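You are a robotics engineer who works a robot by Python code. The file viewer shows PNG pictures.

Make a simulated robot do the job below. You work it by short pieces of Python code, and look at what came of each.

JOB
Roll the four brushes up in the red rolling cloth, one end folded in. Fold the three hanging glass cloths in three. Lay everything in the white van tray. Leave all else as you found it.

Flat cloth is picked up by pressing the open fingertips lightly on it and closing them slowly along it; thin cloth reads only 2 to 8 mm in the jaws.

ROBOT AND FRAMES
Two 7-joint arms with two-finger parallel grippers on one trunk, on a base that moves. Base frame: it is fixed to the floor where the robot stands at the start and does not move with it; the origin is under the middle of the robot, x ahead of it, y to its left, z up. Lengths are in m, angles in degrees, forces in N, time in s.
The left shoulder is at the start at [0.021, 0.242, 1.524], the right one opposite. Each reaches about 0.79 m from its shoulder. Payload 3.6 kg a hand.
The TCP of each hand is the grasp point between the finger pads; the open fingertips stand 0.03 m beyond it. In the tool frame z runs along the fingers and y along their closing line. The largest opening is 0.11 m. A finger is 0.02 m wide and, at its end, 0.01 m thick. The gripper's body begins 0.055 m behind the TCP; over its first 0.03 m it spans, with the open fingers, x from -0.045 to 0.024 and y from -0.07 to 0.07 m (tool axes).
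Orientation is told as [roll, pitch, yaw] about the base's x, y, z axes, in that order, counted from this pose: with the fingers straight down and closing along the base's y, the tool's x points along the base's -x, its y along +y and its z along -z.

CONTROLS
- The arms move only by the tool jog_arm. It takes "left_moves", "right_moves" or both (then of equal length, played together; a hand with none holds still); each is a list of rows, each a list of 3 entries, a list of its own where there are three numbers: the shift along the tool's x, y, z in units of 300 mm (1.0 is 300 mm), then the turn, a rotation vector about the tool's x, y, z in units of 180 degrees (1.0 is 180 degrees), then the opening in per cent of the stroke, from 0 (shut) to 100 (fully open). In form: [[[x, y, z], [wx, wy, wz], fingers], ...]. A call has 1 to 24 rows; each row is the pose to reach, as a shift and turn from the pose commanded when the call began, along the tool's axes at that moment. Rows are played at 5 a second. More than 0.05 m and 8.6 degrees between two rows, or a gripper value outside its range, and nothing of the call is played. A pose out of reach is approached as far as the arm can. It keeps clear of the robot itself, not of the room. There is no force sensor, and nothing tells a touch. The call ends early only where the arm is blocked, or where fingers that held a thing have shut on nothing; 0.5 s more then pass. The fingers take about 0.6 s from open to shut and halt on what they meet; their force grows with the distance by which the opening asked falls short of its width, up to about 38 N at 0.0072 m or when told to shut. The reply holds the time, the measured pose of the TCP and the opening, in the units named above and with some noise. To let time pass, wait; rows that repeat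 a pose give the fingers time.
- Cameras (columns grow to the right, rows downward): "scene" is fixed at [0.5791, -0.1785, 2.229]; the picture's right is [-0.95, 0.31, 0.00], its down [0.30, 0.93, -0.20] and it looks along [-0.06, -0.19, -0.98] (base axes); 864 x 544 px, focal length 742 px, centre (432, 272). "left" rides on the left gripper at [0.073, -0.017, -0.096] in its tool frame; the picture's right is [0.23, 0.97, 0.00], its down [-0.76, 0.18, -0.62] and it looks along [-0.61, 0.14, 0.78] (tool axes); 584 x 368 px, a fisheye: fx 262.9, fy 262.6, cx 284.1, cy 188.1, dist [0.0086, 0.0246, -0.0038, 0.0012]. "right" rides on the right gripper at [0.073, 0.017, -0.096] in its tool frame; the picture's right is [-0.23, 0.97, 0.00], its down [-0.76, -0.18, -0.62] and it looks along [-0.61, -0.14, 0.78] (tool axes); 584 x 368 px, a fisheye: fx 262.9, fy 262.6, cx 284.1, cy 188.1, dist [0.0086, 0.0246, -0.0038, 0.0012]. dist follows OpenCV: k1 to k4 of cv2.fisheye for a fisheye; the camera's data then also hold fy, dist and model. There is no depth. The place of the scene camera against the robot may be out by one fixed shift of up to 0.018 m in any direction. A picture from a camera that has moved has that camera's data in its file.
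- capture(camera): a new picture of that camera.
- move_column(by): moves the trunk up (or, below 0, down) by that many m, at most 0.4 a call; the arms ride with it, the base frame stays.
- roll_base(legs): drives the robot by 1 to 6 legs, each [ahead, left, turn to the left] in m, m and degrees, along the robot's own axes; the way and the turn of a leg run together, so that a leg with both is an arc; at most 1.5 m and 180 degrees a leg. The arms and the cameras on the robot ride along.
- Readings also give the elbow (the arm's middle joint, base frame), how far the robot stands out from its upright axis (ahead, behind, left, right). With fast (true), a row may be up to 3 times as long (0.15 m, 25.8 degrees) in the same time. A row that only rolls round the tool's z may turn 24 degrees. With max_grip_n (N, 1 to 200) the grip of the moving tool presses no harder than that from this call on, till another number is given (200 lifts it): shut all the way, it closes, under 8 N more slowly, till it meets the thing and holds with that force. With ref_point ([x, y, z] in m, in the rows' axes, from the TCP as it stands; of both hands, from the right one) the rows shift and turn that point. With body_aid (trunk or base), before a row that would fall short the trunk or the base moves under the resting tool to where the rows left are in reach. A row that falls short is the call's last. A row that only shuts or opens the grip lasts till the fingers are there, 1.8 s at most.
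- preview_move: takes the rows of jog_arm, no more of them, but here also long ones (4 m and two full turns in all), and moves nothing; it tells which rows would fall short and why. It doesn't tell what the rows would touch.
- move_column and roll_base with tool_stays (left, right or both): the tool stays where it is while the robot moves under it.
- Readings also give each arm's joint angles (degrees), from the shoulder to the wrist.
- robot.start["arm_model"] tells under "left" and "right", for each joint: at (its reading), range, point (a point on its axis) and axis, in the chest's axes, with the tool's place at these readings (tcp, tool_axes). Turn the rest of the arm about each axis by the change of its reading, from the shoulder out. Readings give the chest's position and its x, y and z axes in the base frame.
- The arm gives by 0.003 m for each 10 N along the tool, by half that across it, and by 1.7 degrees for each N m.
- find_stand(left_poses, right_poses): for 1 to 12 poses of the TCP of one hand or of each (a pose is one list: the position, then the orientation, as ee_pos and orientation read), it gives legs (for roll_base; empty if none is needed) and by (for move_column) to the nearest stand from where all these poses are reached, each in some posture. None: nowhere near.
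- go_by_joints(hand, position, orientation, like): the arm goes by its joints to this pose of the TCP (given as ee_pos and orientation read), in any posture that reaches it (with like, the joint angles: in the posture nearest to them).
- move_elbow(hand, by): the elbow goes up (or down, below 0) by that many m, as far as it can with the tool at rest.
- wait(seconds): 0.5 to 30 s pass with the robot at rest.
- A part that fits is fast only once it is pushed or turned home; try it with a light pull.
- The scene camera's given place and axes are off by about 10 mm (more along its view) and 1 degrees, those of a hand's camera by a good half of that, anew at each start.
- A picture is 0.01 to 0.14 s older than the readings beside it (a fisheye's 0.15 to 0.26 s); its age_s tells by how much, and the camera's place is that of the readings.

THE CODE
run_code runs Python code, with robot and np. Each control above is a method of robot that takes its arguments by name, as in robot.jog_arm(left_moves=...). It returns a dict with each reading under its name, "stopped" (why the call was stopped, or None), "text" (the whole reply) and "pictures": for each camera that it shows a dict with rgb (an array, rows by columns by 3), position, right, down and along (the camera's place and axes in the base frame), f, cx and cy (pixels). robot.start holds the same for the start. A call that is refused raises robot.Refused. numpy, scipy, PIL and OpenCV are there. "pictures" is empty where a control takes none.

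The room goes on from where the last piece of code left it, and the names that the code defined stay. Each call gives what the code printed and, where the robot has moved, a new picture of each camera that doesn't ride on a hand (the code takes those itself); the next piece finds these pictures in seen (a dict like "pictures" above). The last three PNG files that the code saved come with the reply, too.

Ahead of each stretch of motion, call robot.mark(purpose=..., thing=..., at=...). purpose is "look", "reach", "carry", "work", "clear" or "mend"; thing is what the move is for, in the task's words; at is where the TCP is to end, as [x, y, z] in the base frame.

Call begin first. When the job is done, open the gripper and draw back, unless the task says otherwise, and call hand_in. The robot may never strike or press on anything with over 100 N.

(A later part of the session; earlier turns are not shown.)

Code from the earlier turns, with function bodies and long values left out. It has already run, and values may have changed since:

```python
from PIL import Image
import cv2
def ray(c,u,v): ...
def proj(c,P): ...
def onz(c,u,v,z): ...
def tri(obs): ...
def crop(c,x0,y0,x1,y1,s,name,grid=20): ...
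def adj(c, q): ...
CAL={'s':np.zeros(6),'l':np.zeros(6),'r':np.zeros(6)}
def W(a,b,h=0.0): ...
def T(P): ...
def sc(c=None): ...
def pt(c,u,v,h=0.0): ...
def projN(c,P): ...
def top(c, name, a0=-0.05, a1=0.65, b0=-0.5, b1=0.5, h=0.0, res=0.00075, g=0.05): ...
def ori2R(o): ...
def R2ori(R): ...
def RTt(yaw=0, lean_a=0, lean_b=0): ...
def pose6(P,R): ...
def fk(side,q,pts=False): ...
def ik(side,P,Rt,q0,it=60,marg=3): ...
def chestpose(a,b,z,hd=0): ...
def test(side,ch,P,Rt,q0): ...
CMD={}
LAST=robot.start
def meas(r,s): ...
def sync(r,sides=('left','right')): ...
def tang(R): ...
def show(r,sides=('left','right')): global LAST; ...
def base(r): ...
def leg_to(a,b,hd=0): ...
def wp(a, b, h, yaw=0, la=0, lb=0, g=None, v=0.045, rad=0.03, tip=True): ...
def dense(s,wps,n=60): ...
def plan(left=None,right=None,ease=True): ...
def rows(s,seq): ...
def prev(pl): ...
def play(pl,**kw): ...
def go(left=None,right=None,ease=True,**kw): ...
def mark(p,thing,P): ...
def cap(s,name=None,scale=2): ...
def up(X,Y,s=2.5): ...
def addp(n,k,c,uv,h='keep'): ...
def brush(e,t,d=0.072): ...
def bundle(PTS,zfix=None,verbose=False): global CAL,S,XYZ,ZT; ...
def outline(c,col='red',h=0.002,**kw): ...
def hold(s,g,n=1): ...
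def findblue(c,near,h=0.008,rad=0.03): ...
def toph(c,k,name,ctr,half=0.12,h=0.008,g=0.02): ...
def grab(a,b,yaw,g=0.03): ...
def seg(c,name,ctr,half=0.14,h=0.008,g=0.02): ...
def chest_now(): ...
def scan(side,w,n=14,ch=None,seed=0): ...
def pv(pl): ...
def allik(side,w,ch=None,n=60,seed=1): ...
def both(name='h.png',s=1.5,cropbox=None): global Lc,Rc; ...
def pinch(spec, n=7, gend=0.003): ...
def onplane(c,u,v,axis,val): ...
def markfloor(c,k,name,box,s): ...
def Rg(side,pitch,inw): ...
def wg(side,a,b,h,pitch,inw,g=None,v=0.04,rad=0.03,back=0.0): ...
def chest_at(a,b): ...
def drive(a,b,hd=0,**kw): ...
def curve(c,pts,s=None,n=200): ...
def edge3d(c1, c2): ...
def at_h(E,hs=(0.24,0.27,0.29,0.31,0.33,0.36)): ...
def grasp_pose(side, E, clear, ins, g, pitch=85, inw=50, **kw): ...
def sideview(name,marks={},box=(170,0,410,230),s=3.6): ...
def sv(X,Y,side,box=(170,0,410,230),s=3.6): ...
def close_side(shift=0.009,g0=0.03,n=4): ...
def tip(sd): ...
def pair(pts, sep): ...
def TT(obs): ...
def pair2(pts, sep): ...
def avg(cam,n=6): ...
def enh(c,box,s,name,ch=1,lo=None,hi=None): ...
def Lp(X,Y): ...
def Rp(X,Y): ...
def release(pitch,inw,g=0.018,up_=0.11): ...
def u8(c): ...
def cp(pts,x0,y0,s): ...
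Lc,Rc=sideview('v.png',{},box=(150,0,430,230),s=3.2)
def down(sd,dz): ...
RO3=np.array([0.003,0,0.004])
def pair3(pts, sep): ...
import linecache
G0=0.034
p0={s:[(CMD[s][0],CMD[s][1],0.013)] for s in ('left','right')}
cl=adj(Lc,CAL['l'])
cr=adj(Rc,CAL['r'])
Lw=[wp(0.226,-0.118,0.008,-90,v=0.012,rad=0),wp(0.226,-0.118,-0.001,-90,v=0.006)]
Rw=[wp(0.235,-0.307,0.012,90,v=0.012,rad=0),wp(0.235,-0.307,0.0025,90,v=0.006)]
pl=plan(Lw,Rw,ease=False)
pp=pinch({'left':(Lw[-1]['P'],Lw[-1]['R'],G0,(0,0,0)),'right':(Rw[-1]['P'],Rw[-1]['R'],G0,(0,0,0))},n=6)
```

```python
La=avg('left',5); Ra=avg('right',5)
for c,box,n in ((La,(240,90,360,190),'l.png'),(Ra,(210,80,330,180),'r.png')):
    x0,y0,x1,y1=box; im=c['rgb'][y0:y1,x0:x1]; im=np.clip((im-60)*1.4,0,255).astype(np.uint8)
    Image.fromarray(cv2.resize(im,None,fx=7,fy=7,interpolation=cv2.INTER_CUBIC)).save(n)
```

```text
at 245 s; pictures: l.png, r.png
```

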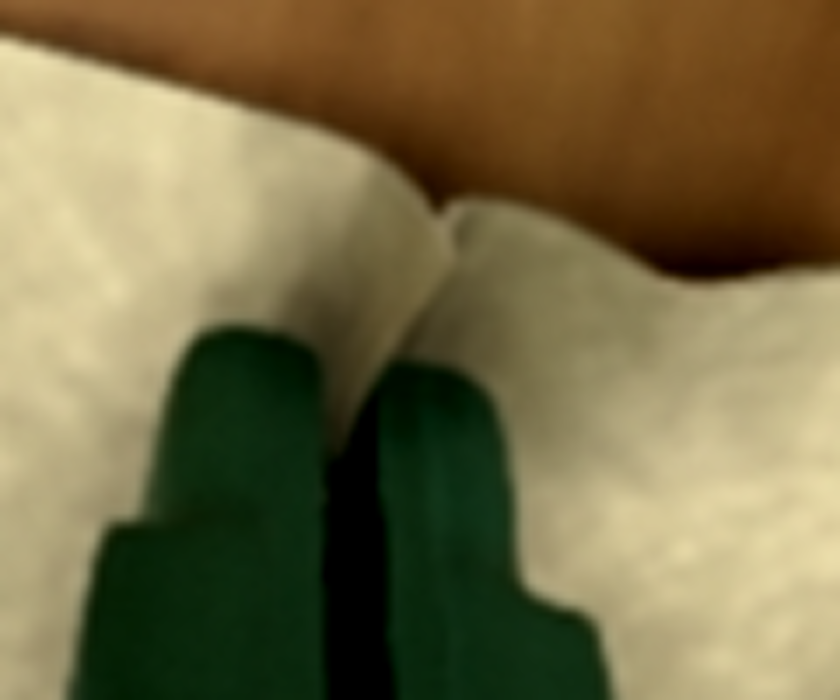

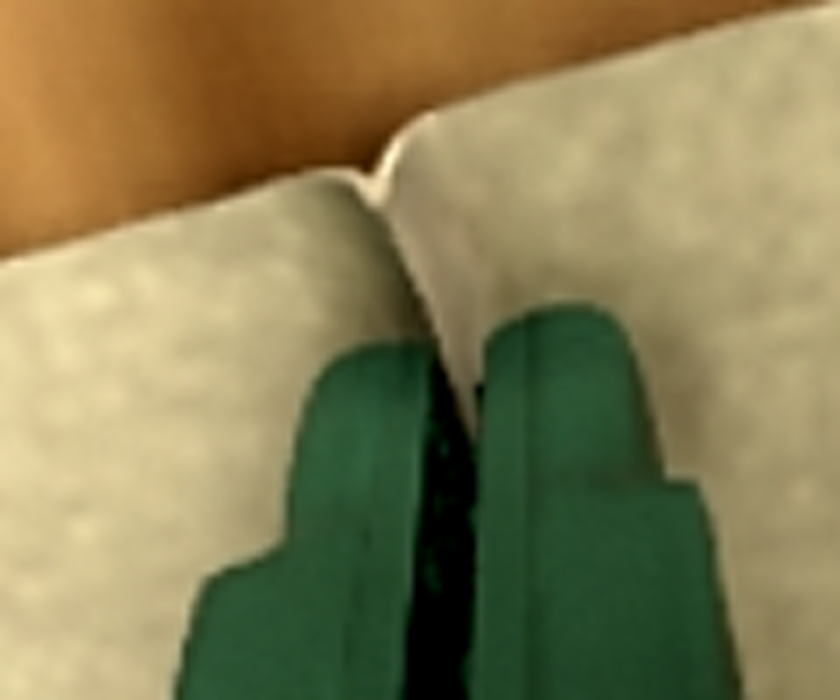

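```python
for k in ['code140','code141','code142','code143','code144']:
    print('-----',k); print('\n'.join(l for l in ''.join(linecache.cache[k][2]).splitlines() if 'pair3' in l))
SEP=float(np.linalg.norm((tip('left')-tip('right')+RO3)[:2])); print(SEP)
Lw,Rw=pair3([(0.225,-0.2125,0.10,1.5,4,0,0.022,0.03),(0.24,-0.211,0.22,1,10,3,0.034,0.04),(0.30,-0.209,0.315,0,14,4,0.03,0.04),(0.362,-0.208,0.305,-1,15,4,0.016,0.02)],SEP)
pl=plan(Lw,Rw); t=pv(pl); print(len(pl['left']),t)
if t.startswith('every'):
    mark('carry','cream glass cloth',Lw[-1]['P'])
    r=play(pl); SB=cap('scene'); crop(SB,180,0,420,260,4,'s.png'); both('h.png',1.6)
```

```text
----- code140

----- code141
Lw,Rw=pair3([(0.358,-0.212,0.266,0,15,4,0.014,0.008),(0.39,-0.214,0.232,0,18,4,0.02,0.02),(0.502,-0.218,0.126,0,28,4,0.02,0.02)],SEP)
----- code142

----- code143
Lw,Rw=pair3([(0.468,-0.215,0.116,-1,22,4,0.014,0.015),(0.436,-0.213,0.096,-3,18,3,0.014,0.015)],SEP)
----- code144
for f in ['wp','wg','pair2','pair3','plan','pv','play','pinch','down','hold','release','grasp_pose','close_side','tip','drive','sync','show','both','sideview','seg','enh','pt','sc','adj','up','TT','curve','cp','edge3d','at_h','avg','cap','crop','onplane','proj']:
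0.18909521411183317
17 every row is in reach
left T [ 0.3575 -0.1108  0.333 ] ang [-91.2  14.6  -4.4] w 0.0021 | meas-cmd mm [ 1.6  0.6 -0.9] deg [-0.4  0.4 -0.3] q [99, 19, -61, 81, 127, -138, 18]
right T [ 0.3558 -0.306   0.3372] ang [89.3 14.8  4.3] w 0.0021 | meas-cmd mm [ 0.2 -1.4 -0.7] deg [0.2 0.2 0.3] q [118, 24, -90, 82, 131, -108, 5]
at 250 s; pictures: scene, s.png, h.png
```

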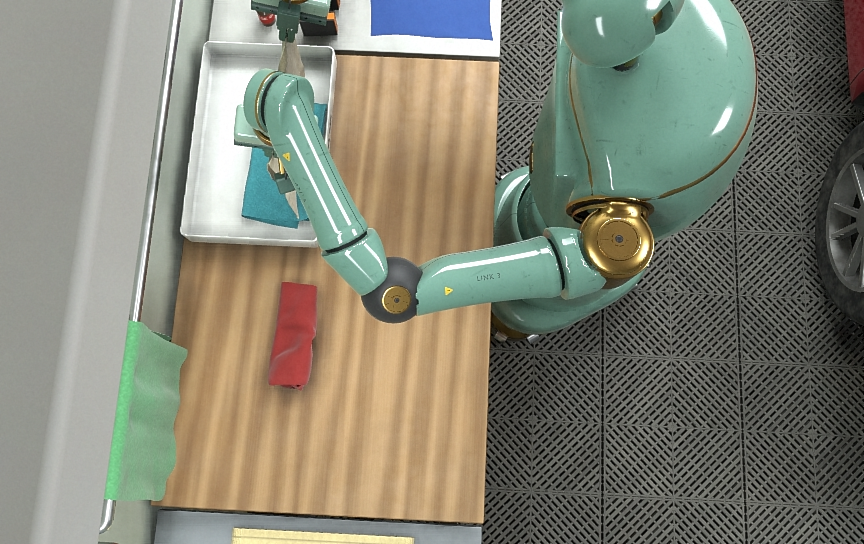

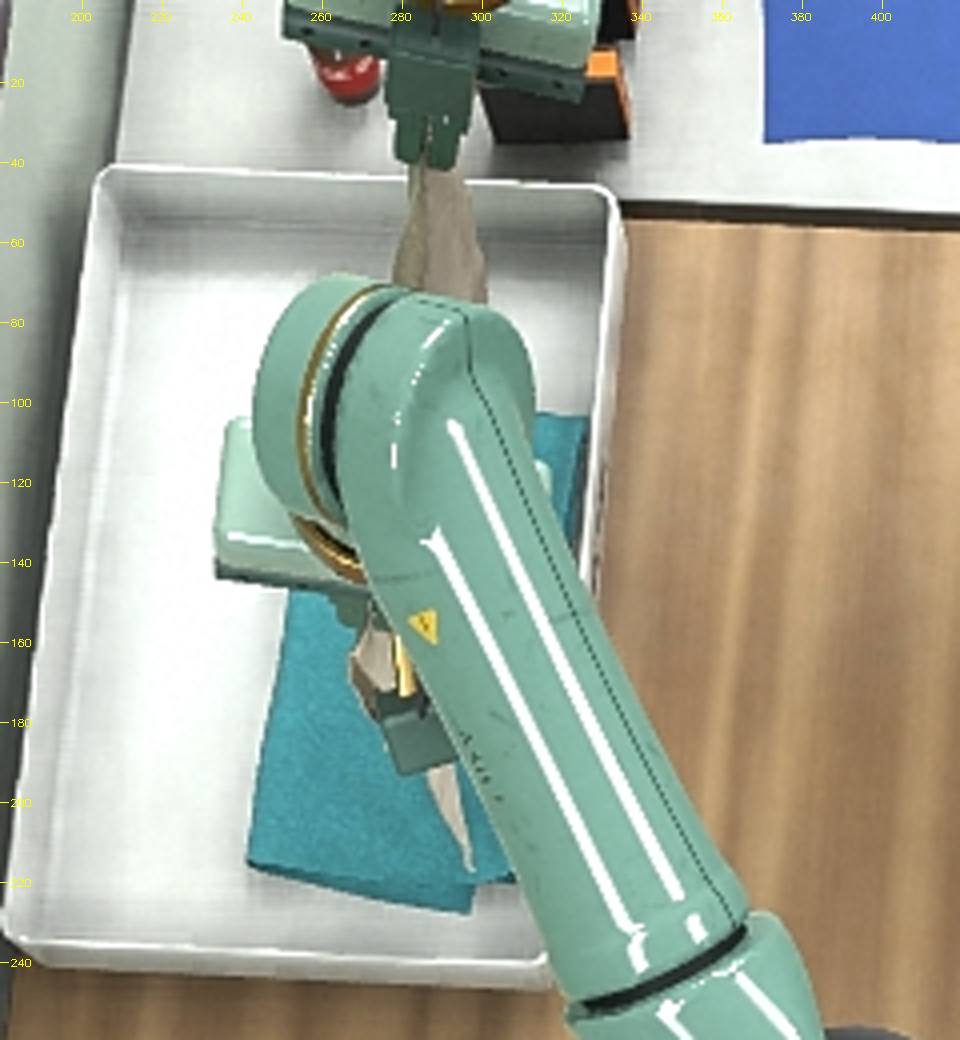

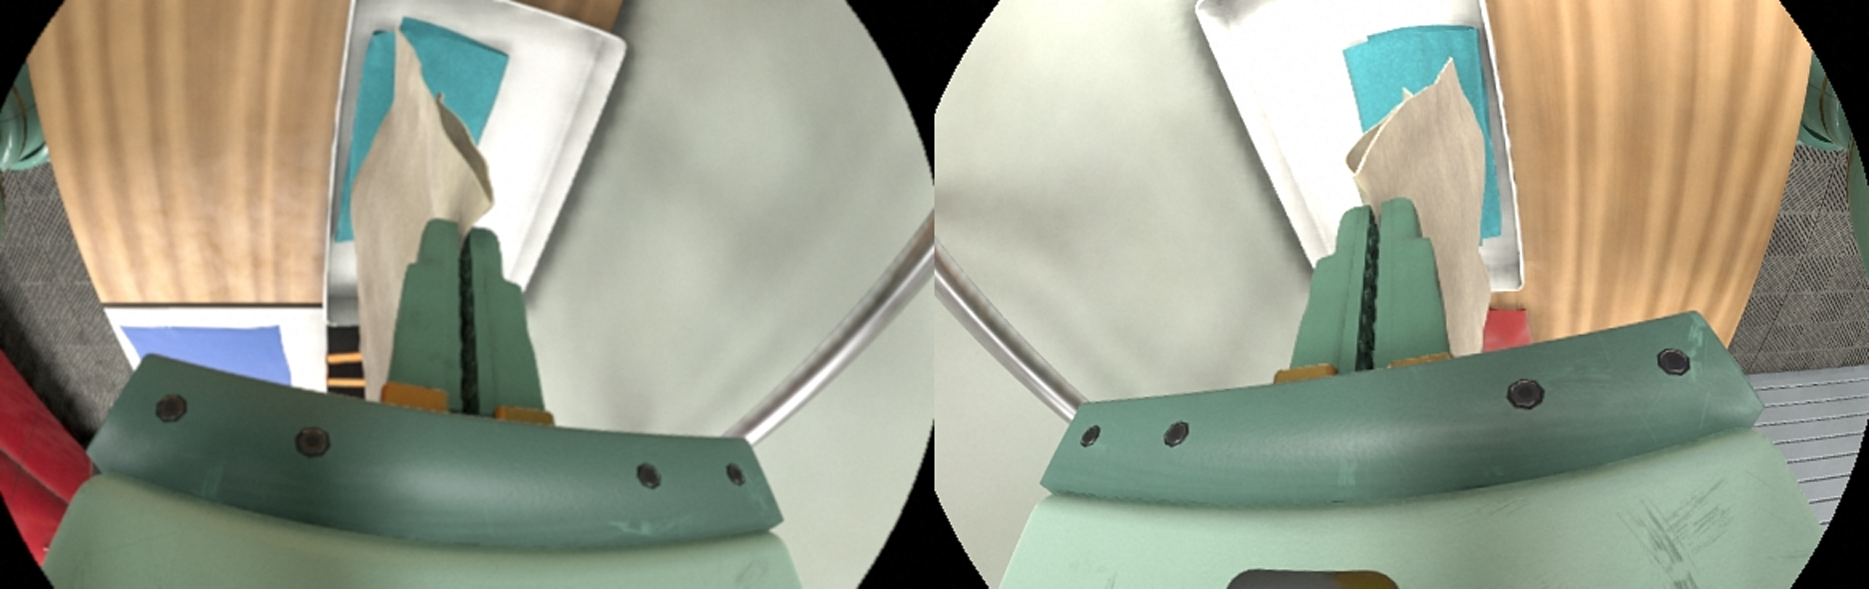

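```python
cl=adj(Lc,CAL['l']); cr=adj(Rc,CAL['r']); cs=sc(SB)
print(TT([(cl,*up(399,26,1.6)),(cs,180+470.5/4-.5,870.5/4-.5)]))
for b in (-0.32,-0.33,-0.34): print('R long',onplane(cr,*up(1451-934.4,58,1.6),1,b),'short',onplane(cr,*up(1405-934.4,90,1.6),1,b))
for b in (-0.08,-0.09): print('L long',onplane(cl,*up(399,26,1.6),1,b),'short',onplane(cl,*up(440,94,1.6),1,b))
La=avg('left',5); Ra=avg('right',5)
for c,box,n in ((La,(195,0,335,260),'l.png'),(Ra,(240,10,380,230),'r.png')):
    x0,y0,x1,y1=box; im=c['rgb'][y0:y1,x0:x1]; im=np.clip((im-40)*1.25,0,255).astype(np.uint8)
    Image.fromarray(cv2.resize(im,None,fx=4.5,fy=4.5,interpolation=cv2.INTER_CUBIC)).save(n)
```

```text
(array([ 0.3639, -0.0724,  0.0789]), [0.0, 0.0])
R long [ 0.3617 -0.32    0.1042] short [ 0.3799 -0.32    0.1826]
R long [ 0.3533 -0.33    0.1587] short [ 0.3684 -0.33    0.2237]
R long [ 0.3449 -0.34    0.2132] short [ 0.3569 -0.34    0.2647]
L long [ 0.3723 -0.08    0.0196] short [ 0.3655 -0.08    0.2326]
L long [ 0.3834 -0.09   -0.0589] short [ 0.3752 -0.09    0.1967]
at 251 s; pictures: l.png, r.png
```

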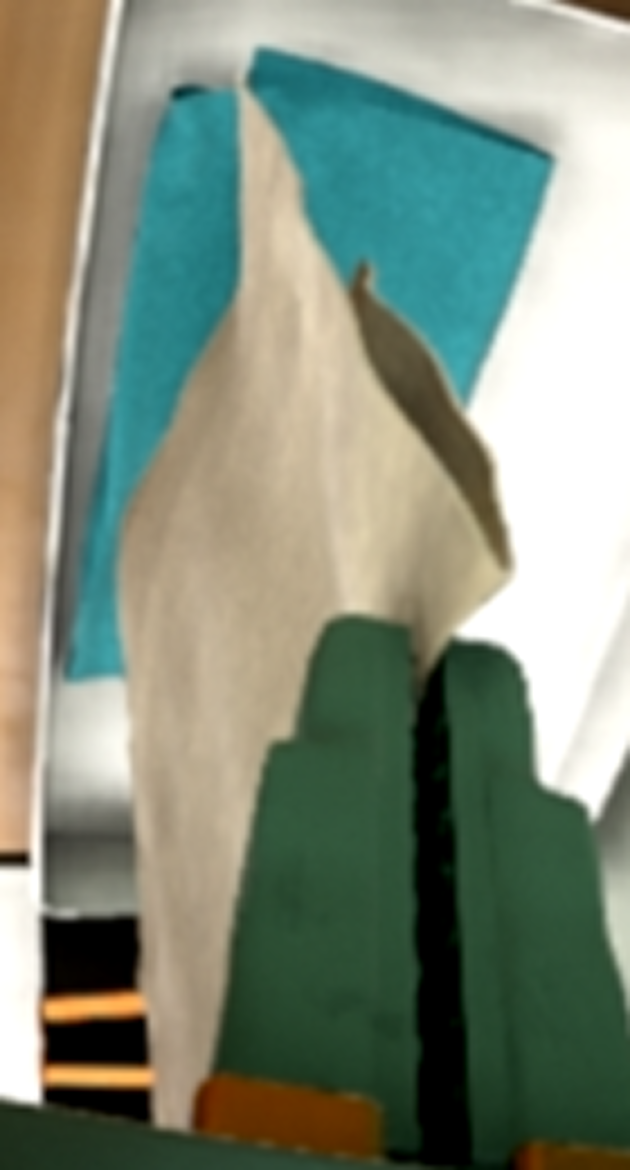

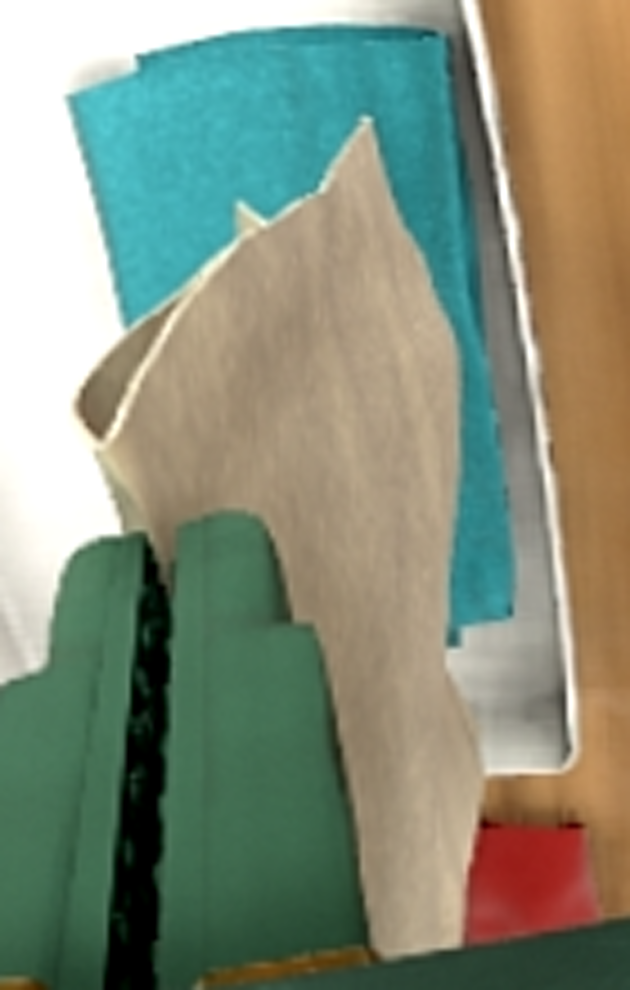

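```python
Lw,Rw=pair3([(0.358,-0.217,0.258,-1,15,4,0.014,0.008),(0.39,-0.217,0.221,-1.5,18,4,0.018,0.02),(0.500,-0.214,0.113,-2,27,4,0.02,0.02)],SEP)
for w,dz in zip(Rw,(0.005,0.005,0.003)): w['P']=w['P']+np.array([0,0,dz])
pl=plan(Lw,Rw); t=pv(pl); print(len(pl['left']),t)
if t.startswith('every'):
    mark('work','cream glass cloth: lay its bottom third in the van tray',Lw[-1]['P'])
    r=play(pl); SB=cap('scene'); seg(SB,'t.png',(0.44,-0.22),0.2,0.008); both('h.png',1.6)
```

```text
15 every row is in reach
left T [ 0.4896 -0.1186  0.1378] ang [-92.2  26.7  -4.2] w 0.0021 | meas-cmd mm [-0.  -1.  -1.9] deg [-0.1  0.3 -0.2] q [79, 6, -55, 52, 69, -92, -28]
right T [ 0.4856 -0.3108  0.1448] ang [88.3 26.7  4.4] w 0.0021 | meas-cmd mm [-0.5 -0.5 -1.9] deg [0.3 0.3 0.3] q [94, 14, -90, 57, 91, -76, -18]
at 255 s; pictures: scene, t.png, h.png
```

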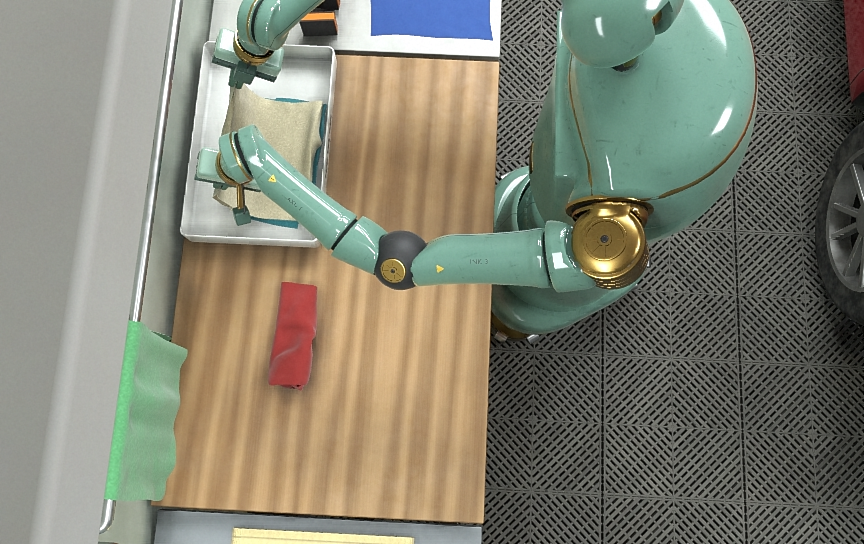

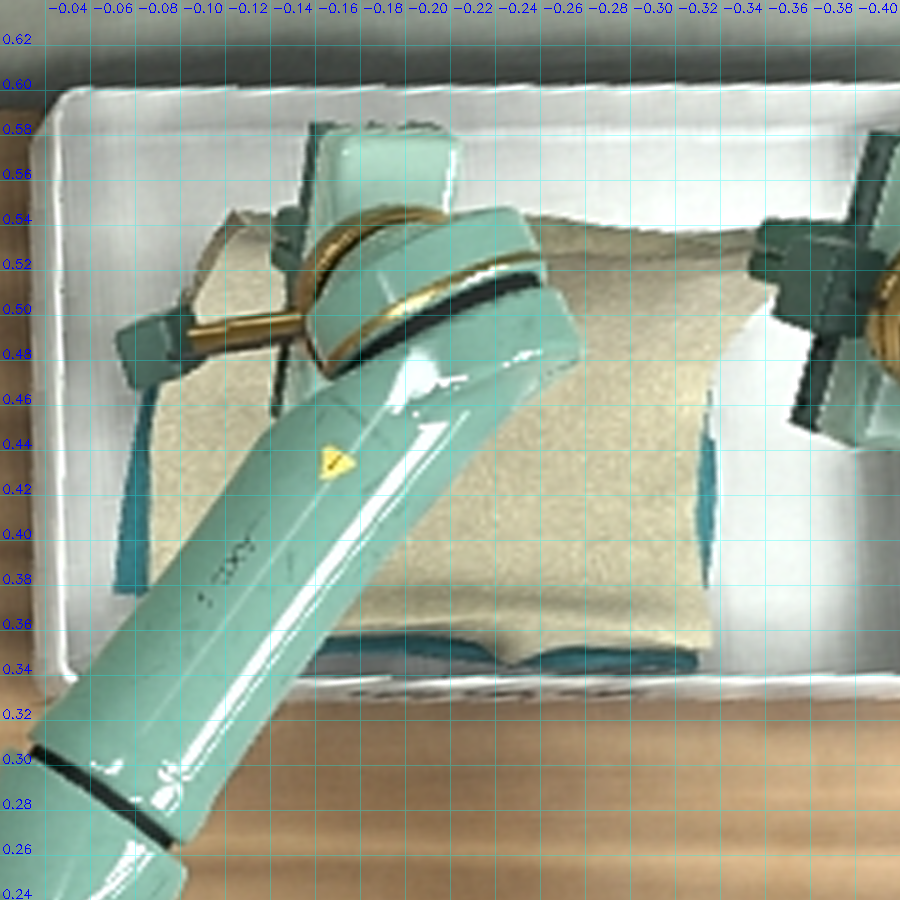

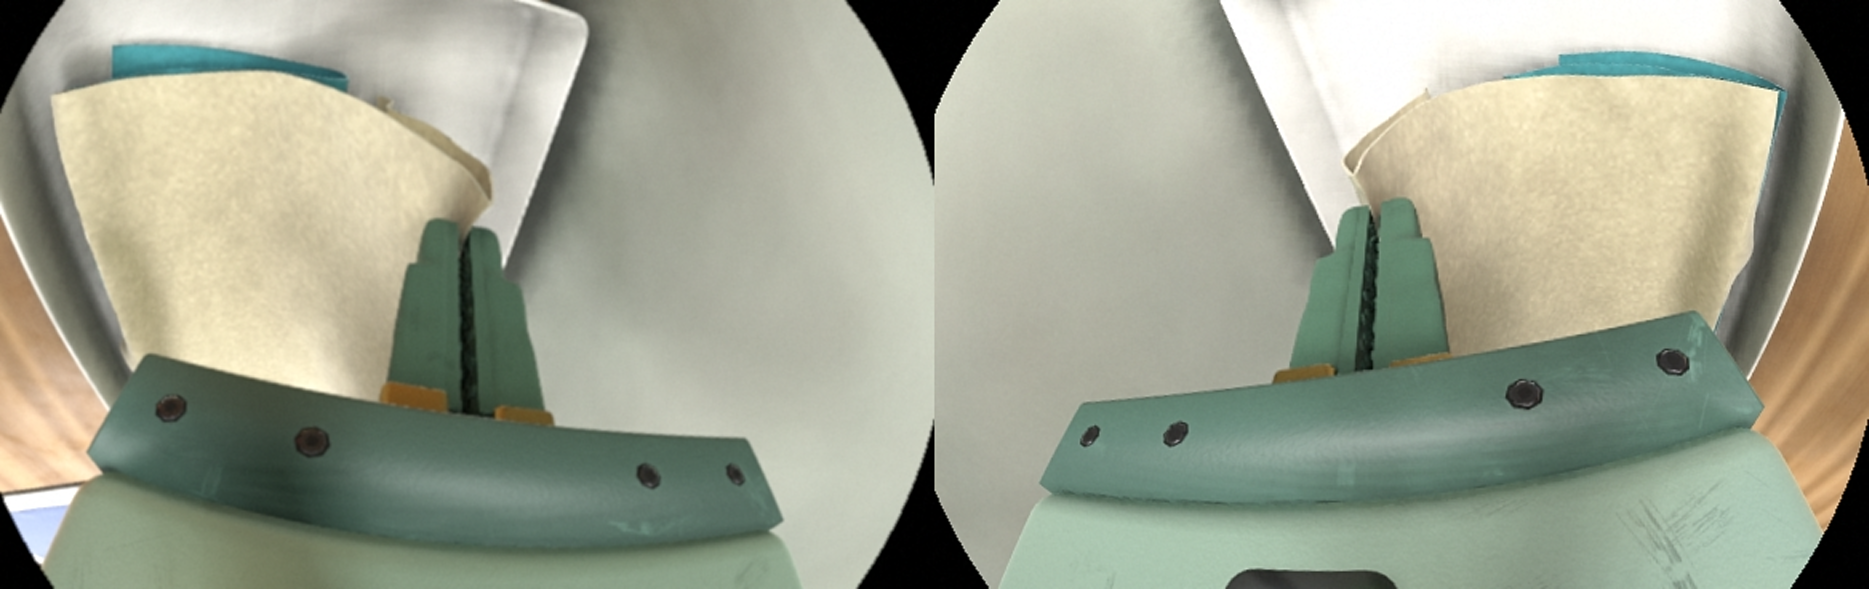

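```python
La=avg('left',5); Ra=avg('right',5); S=avg('scene',6); S['rgb']=np.clip(S['rgb'],0,255).astype(np.uint8)
def zz(c,box,n,s=4.5,lo=40,gain=1.25):
    x0,y0,x1,y1=box; im=c['rgb'][y0:y1,x0:x1].astype(float); im=np.clip((im-lo)*gain,0,255).astype(np.uint8)
    im=cv2.resize(im,None,fx=s,fy=s,interpolation=cv2.INTER_CUBIC)
    if n: Image.fromarray(im).save(n)
    return im
zz(La,(10,10,330,240),'l.png',4,80,1.5); zz(Ra,(240,10,570,240),'r.png',4,80,1.5); zz(S,(270,85,345,235),'s.png',7,40,1.2)
cl=adj(La,CAL['l']); cr=adj(Ra,CAL['r'])
print(pt(cl,*up(52,96,1.6),0.012),pt(cr,*up(1778-934.4,91,1.6),0.012))
for h in (0.004,0.015,0.03): print(pt(cl,*up(388,98,1.6),h),pt(cr,*up(1425-934.4,90,1.6),h))
```

```text
[ 0.3497 -0.0882  0.012 ] [ 0.3475 -0.3233  0.012 ]
[ 0.5096 -0.102   0.004 ] [ 0.5262 -0.3244  0.004 ]
[ 0.5054 -0.0986  0.015 ] [ 0.521  -0.3273  0.015 ]
[ 0.4998 -0.0939  0.03  ] [ 0.5139 -0.3314  0.03  ]
at 255 s; pictures: l.png, r.png, s.png
```

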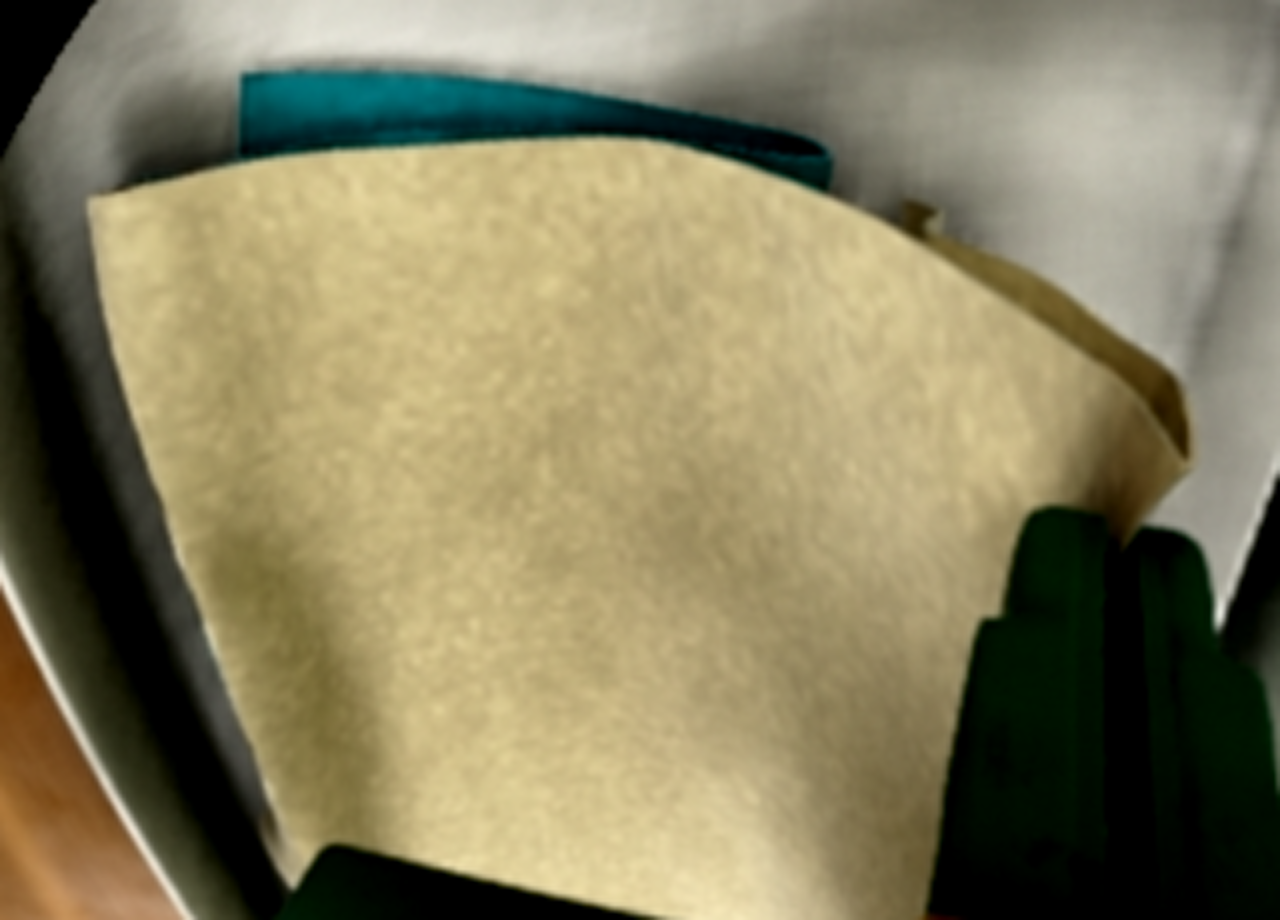

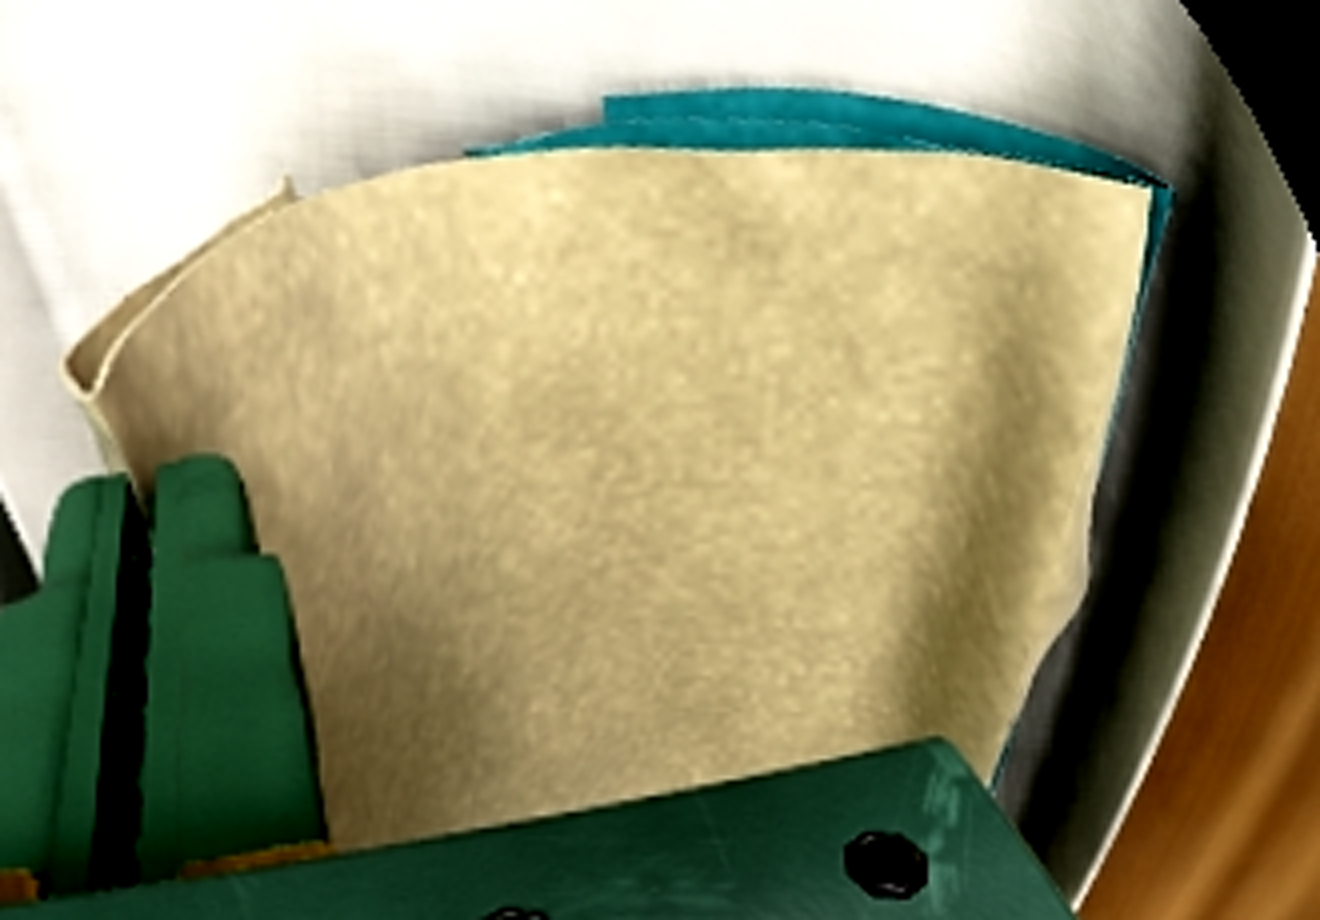

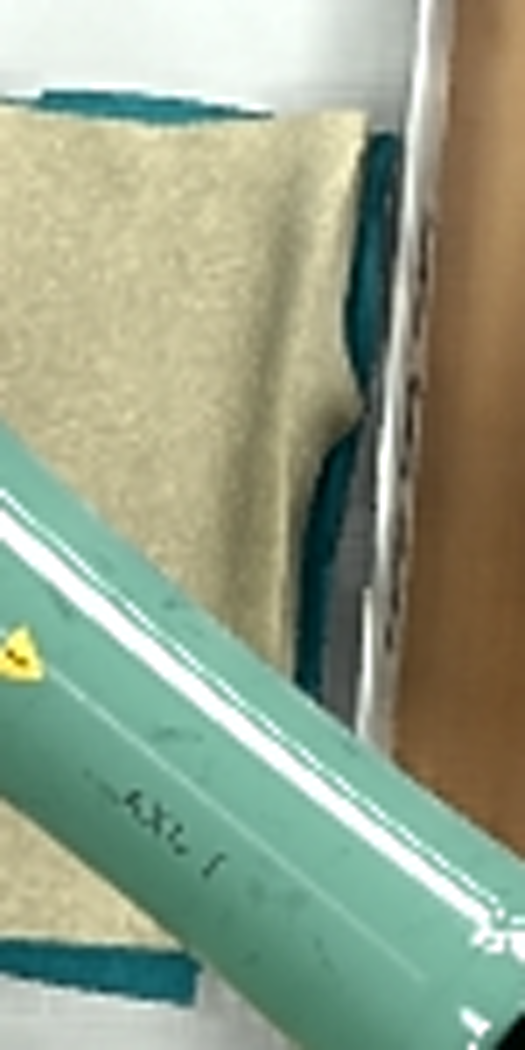

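```python
Lw,Rw=pair3([(0.470,-0.212,0.104,-2,23,4,0.014,0.015),(0.438,-0.211,0.088,-2,19,3,0.016,0.02),(0.405,-0.210,0.064,-2,16,3,0.014,0.015),(0.388,-0.209,0.048,-2,14,3,0.012,0.01)],SEP)
pl=plan(Lw,Rw); t=pv(pl); print(len(pl['left']),t)
if t.startswith('every'):
    mark('work','cream glass cloth: fold it in three',Lw[-1]['P'])
    r=play(pl); SB=cap('scene'); seg(SB,'t.png',(0.44,-0.22),0.2,0.012); both('h.png',1.6)
```

```text
10 every row is in reach
left T [ 0.3843 -0.1132  0.0761] ang [-92.3  13.8  -3. ] w 0.0021 | meas-cmd mm [ 0.3 -0.2 -1. ] deg [ 0.   0.2 -0.3] q [67, 15, -57, 76, 82, -111, -9]
right T [ 0.3802 -0.3047  0.0803] ang [87.9 14.1  3.1] w 0.0021 | meas-cmd mm [-0.3  0.3 -0.8] deg [ 0.1 -0.1 -0.1] q [90, 22, -95, 79, 97, -84, -2]
at 258 s; pictures: scene, t.png, h.png
```

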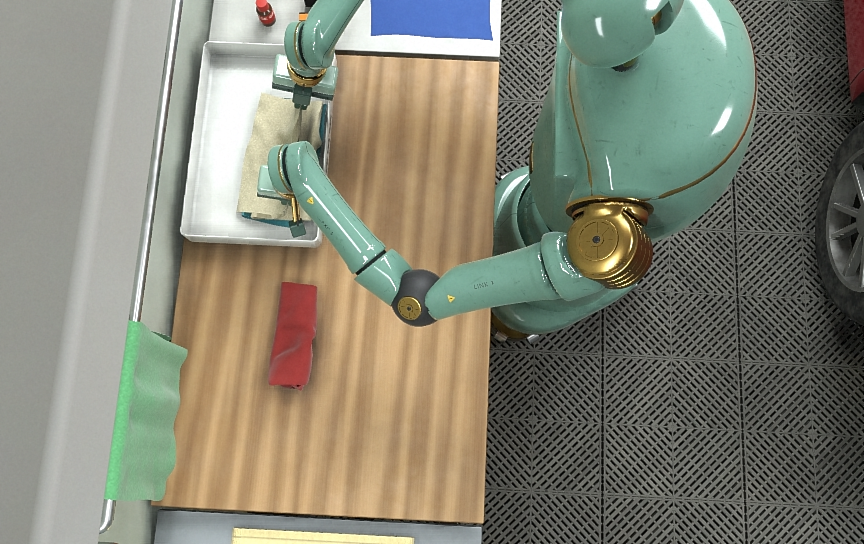

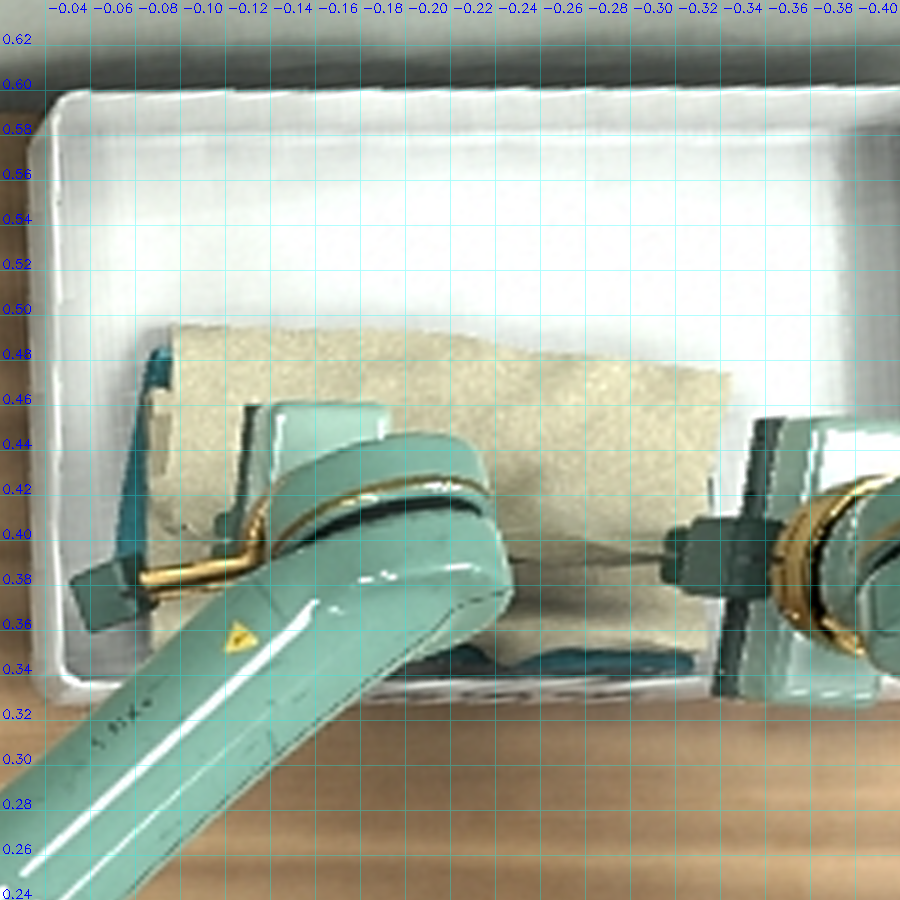

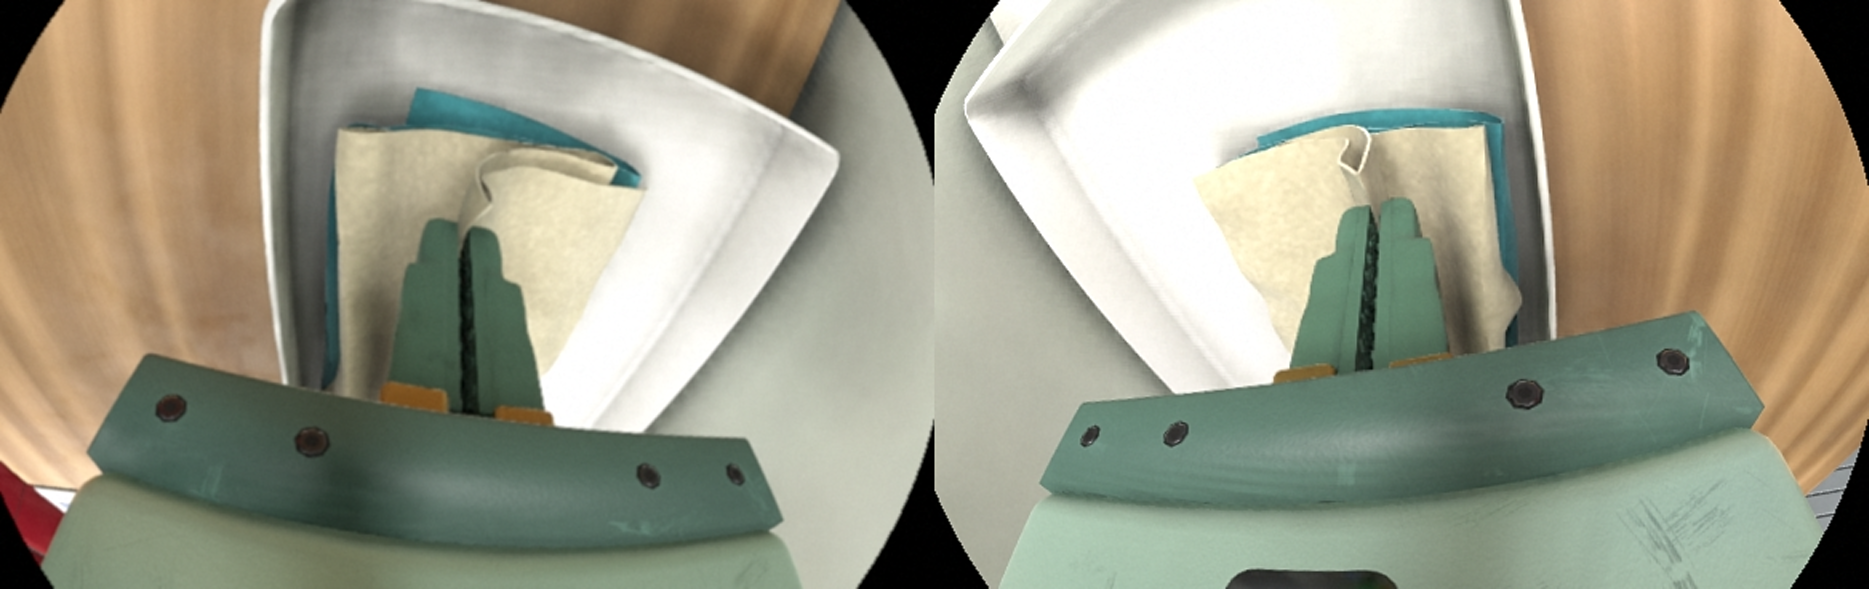

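```python
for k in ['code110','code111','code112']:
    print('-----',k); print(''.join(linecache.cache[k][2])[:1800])
S=avg('scene',6); S['rgb']=np.clip(S['rgb'],0,255).astype(np.uint8)
crop(S,90,300,220,520,4,'s.png')
base(LAST)
D=0.505
Lw=[wg('left',0.40,-0.08,0.20,45,35,g=0.03,v=0.045),wg('left',0.505,0.415-D,0.30,85,50,g=0.034,back=0.10,v=0.045),wg('left',0.51,0.40-D,0.30,85,50,g=0.034,v=0.045)]
Rw=[wg('right',0.40,-0.34,0.20,45,35,g=0.03,v=0.045),wg('right',0.505,0.18-D,0.29,85,50,g=0.034,back=0.10,v=0.045),wg('right',0.51,0.195-D,0.29,85,50,g=0.034,v=0.045)]
pl=plan(Lw,Rw); print(len(pl['left']),pv(pl))
```

```text
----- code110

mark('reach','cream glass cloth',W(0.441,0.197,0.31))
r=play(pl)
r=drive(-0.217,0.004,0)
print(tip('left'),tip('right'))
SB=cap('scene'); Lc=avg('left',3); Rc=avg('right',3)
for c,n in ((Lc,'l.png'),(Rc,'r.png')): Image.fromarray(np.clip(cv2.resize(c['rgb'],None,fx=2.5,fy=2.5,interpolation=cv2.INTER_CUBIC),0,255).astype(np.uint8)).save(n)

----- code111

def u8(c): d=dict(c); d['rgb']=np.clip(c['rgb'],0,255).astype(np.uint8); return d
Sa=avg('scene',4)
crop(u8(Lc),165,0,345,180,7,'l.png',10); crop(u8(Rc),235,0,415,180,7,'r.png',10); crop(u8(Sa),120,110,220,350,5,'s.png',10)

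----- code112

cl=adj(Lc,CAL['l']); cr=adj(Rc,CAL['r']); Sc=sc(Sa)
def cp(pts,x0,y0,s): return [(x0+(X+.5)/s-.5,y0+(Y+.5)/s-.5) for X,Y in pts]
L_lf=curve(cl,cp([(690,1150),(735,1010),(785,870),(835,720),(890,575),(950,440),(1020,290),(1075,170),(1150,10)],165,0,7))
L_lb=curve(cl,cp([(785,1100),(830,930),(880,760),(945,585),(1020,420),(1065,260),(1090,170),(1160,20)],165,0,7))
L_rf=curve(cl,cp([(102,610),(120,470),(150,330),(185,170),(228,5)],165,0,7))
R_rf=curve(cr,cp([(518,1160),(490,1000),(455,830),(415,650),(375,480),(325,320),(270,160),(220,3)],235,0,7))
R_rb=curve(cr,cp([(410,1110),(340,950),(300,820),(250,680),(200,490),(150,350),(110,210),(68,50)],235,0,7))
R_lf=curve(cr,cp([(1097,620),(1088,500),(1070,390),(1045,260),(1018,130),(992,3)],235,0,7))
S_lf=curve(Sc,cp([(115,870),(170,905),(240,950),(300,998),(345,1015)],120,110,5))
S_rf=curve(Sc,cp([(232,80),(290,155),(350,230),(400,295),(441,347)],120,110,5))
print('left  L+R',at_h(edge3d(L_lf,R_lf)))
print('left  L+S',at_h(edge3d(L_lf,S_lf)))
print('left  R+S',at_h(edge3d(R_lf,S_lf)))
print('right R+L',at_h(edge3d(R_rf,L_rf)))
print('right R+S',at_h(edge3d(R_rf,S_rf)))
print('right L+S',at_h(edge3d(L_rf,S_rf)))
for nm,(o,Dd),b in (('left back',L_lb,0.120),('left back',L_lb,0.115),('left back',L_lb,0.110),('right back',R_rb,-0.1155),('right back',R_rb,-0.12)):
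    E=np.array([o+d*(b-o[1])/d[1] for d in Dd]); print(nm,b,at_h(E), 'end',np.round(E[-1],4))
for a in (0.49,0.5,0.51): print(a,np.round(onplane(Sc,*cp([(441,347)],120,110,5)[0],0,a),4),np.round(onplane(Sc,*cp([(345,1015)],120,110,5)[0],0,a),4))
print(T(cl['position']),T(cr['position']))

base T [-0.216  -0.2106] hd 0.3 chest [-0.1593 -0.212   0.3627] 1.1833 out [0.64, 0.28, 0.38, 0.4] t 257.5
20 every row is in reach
at 258 s; pictures: scene, s.png
```

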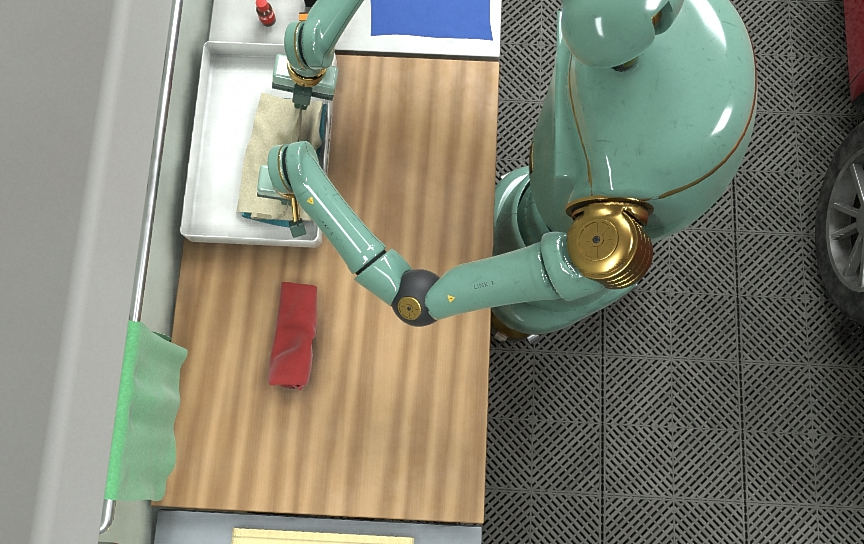

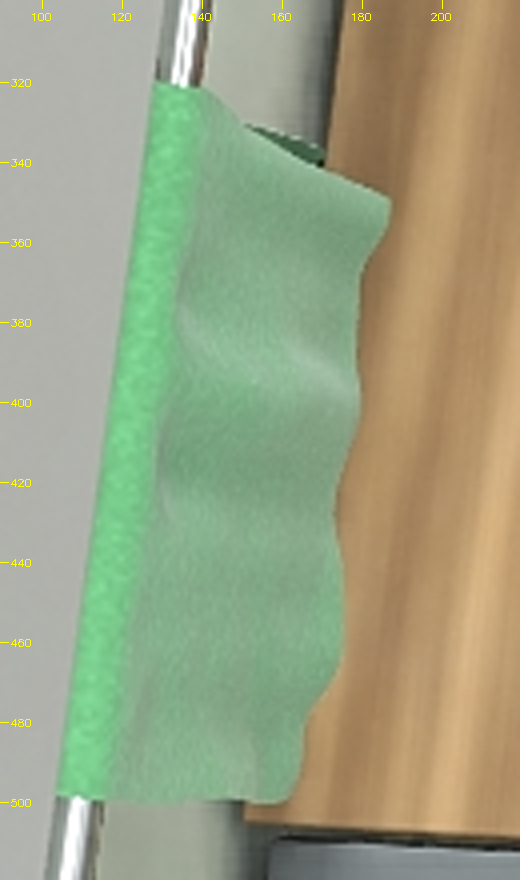

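```python
Lw,Rw=pair3([(0.373,-0.209,0.037,-1.5,12,3,0.009,0.01)],SEP)
pl=plan(Lw,Rw,ease=False)
for s in pl: pl[s].append((pl[s][-1][0],pl[s][-1][1],0.013))
mark('work','cream glass cloth: fold it in three',Lw[-1]['P'])
r=play(pl)
tl,tr=tip('left'),tip('right')
Lw=[wp(tl[0]-0.002,tl[1],tl[2]+0.012,-91,10,-3,g=0.014,v=0.012,rad=0.003),wp(tl[0]-0.003,tl[1]+0.004,0.095,-88,10,-4,g=0.016,v=0.025,rad=0.025),
    wg('left',0.40,-0.07,0.21,45,35,g=0.03,v=0.045,rad=0.05),wg('left',0.505,0.415-D,0.30,85,50,g=0.034,back=0.10,v=0.045)]
Rw=[wp(tr[0]-0.002,tr[1],tr[2]+0.012,89,10,3,g=0.014,v=0.012,rad=0.003),wp(tr[0]-0.003,tr[1]-0.004,0.099,86,10,4,g=0.016,v=0.025,rad=0.025),
    wg('right',0.40,-0.35,0.21,45,35,g=0.03,v=0.045,rad=0.05),wg('right',0.505,0.18-D,0.29,85,50,g=0.034,back=0.10,v=0.045)]
pl=plan(Lw,Rw); t=pv(pl); print(len(pl['left']),t)
if t.startswith('every'):
    mark('clear','cream glass cloth',Lw[-1]['P'])
    r=play(pl); SB=cap('scene'); seg(SB,'t.png',(0.44,-0.22),0.2,0.015); both('h.png',1.6)
```

```text
left T [ 0.3694 -0.1122  0.065 ] ang [-91.6  11.5  -3. ] w 0.0129 | meas-cmd mm [ 0.2  0.7 -1.3] deg [-0.   0.5 -0.2] q [66, 16, -57, 78, 84, -113, -7]
right T [ 0.3675 -0.3055  0.0693] ang [88.8 12.1  3.2] w 0.0129 | meas-cmd mm [ 0.2 -0.4 -1. ] deg [ 0.2 -0.1  0.3] q [90, 22, -96, 80, 98, -84, -3]
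20 every row is in reach
left T [0.4234 0.0105 0.3062] ang [-83.4  39.7 -86.1] w 0.0333 | meas-cmd mm [ 1.6  0.9 -1.1] deg [-0.3  0.1 -0.1] q [48, 28, -7, 91, 105, -66, -19]
right T [ 0.4227 -0.4264  0.2959] ang [83.5 39.8 86.1] w 0.0333 | meas-cmd mm [ 1.  -1.8 -1.4] deg [ 0.3 -0.  -0. ] q [62, 52, -46, 92, 129, -30, -40]
at 263 s; pictures: scene, t.png, h.png
```

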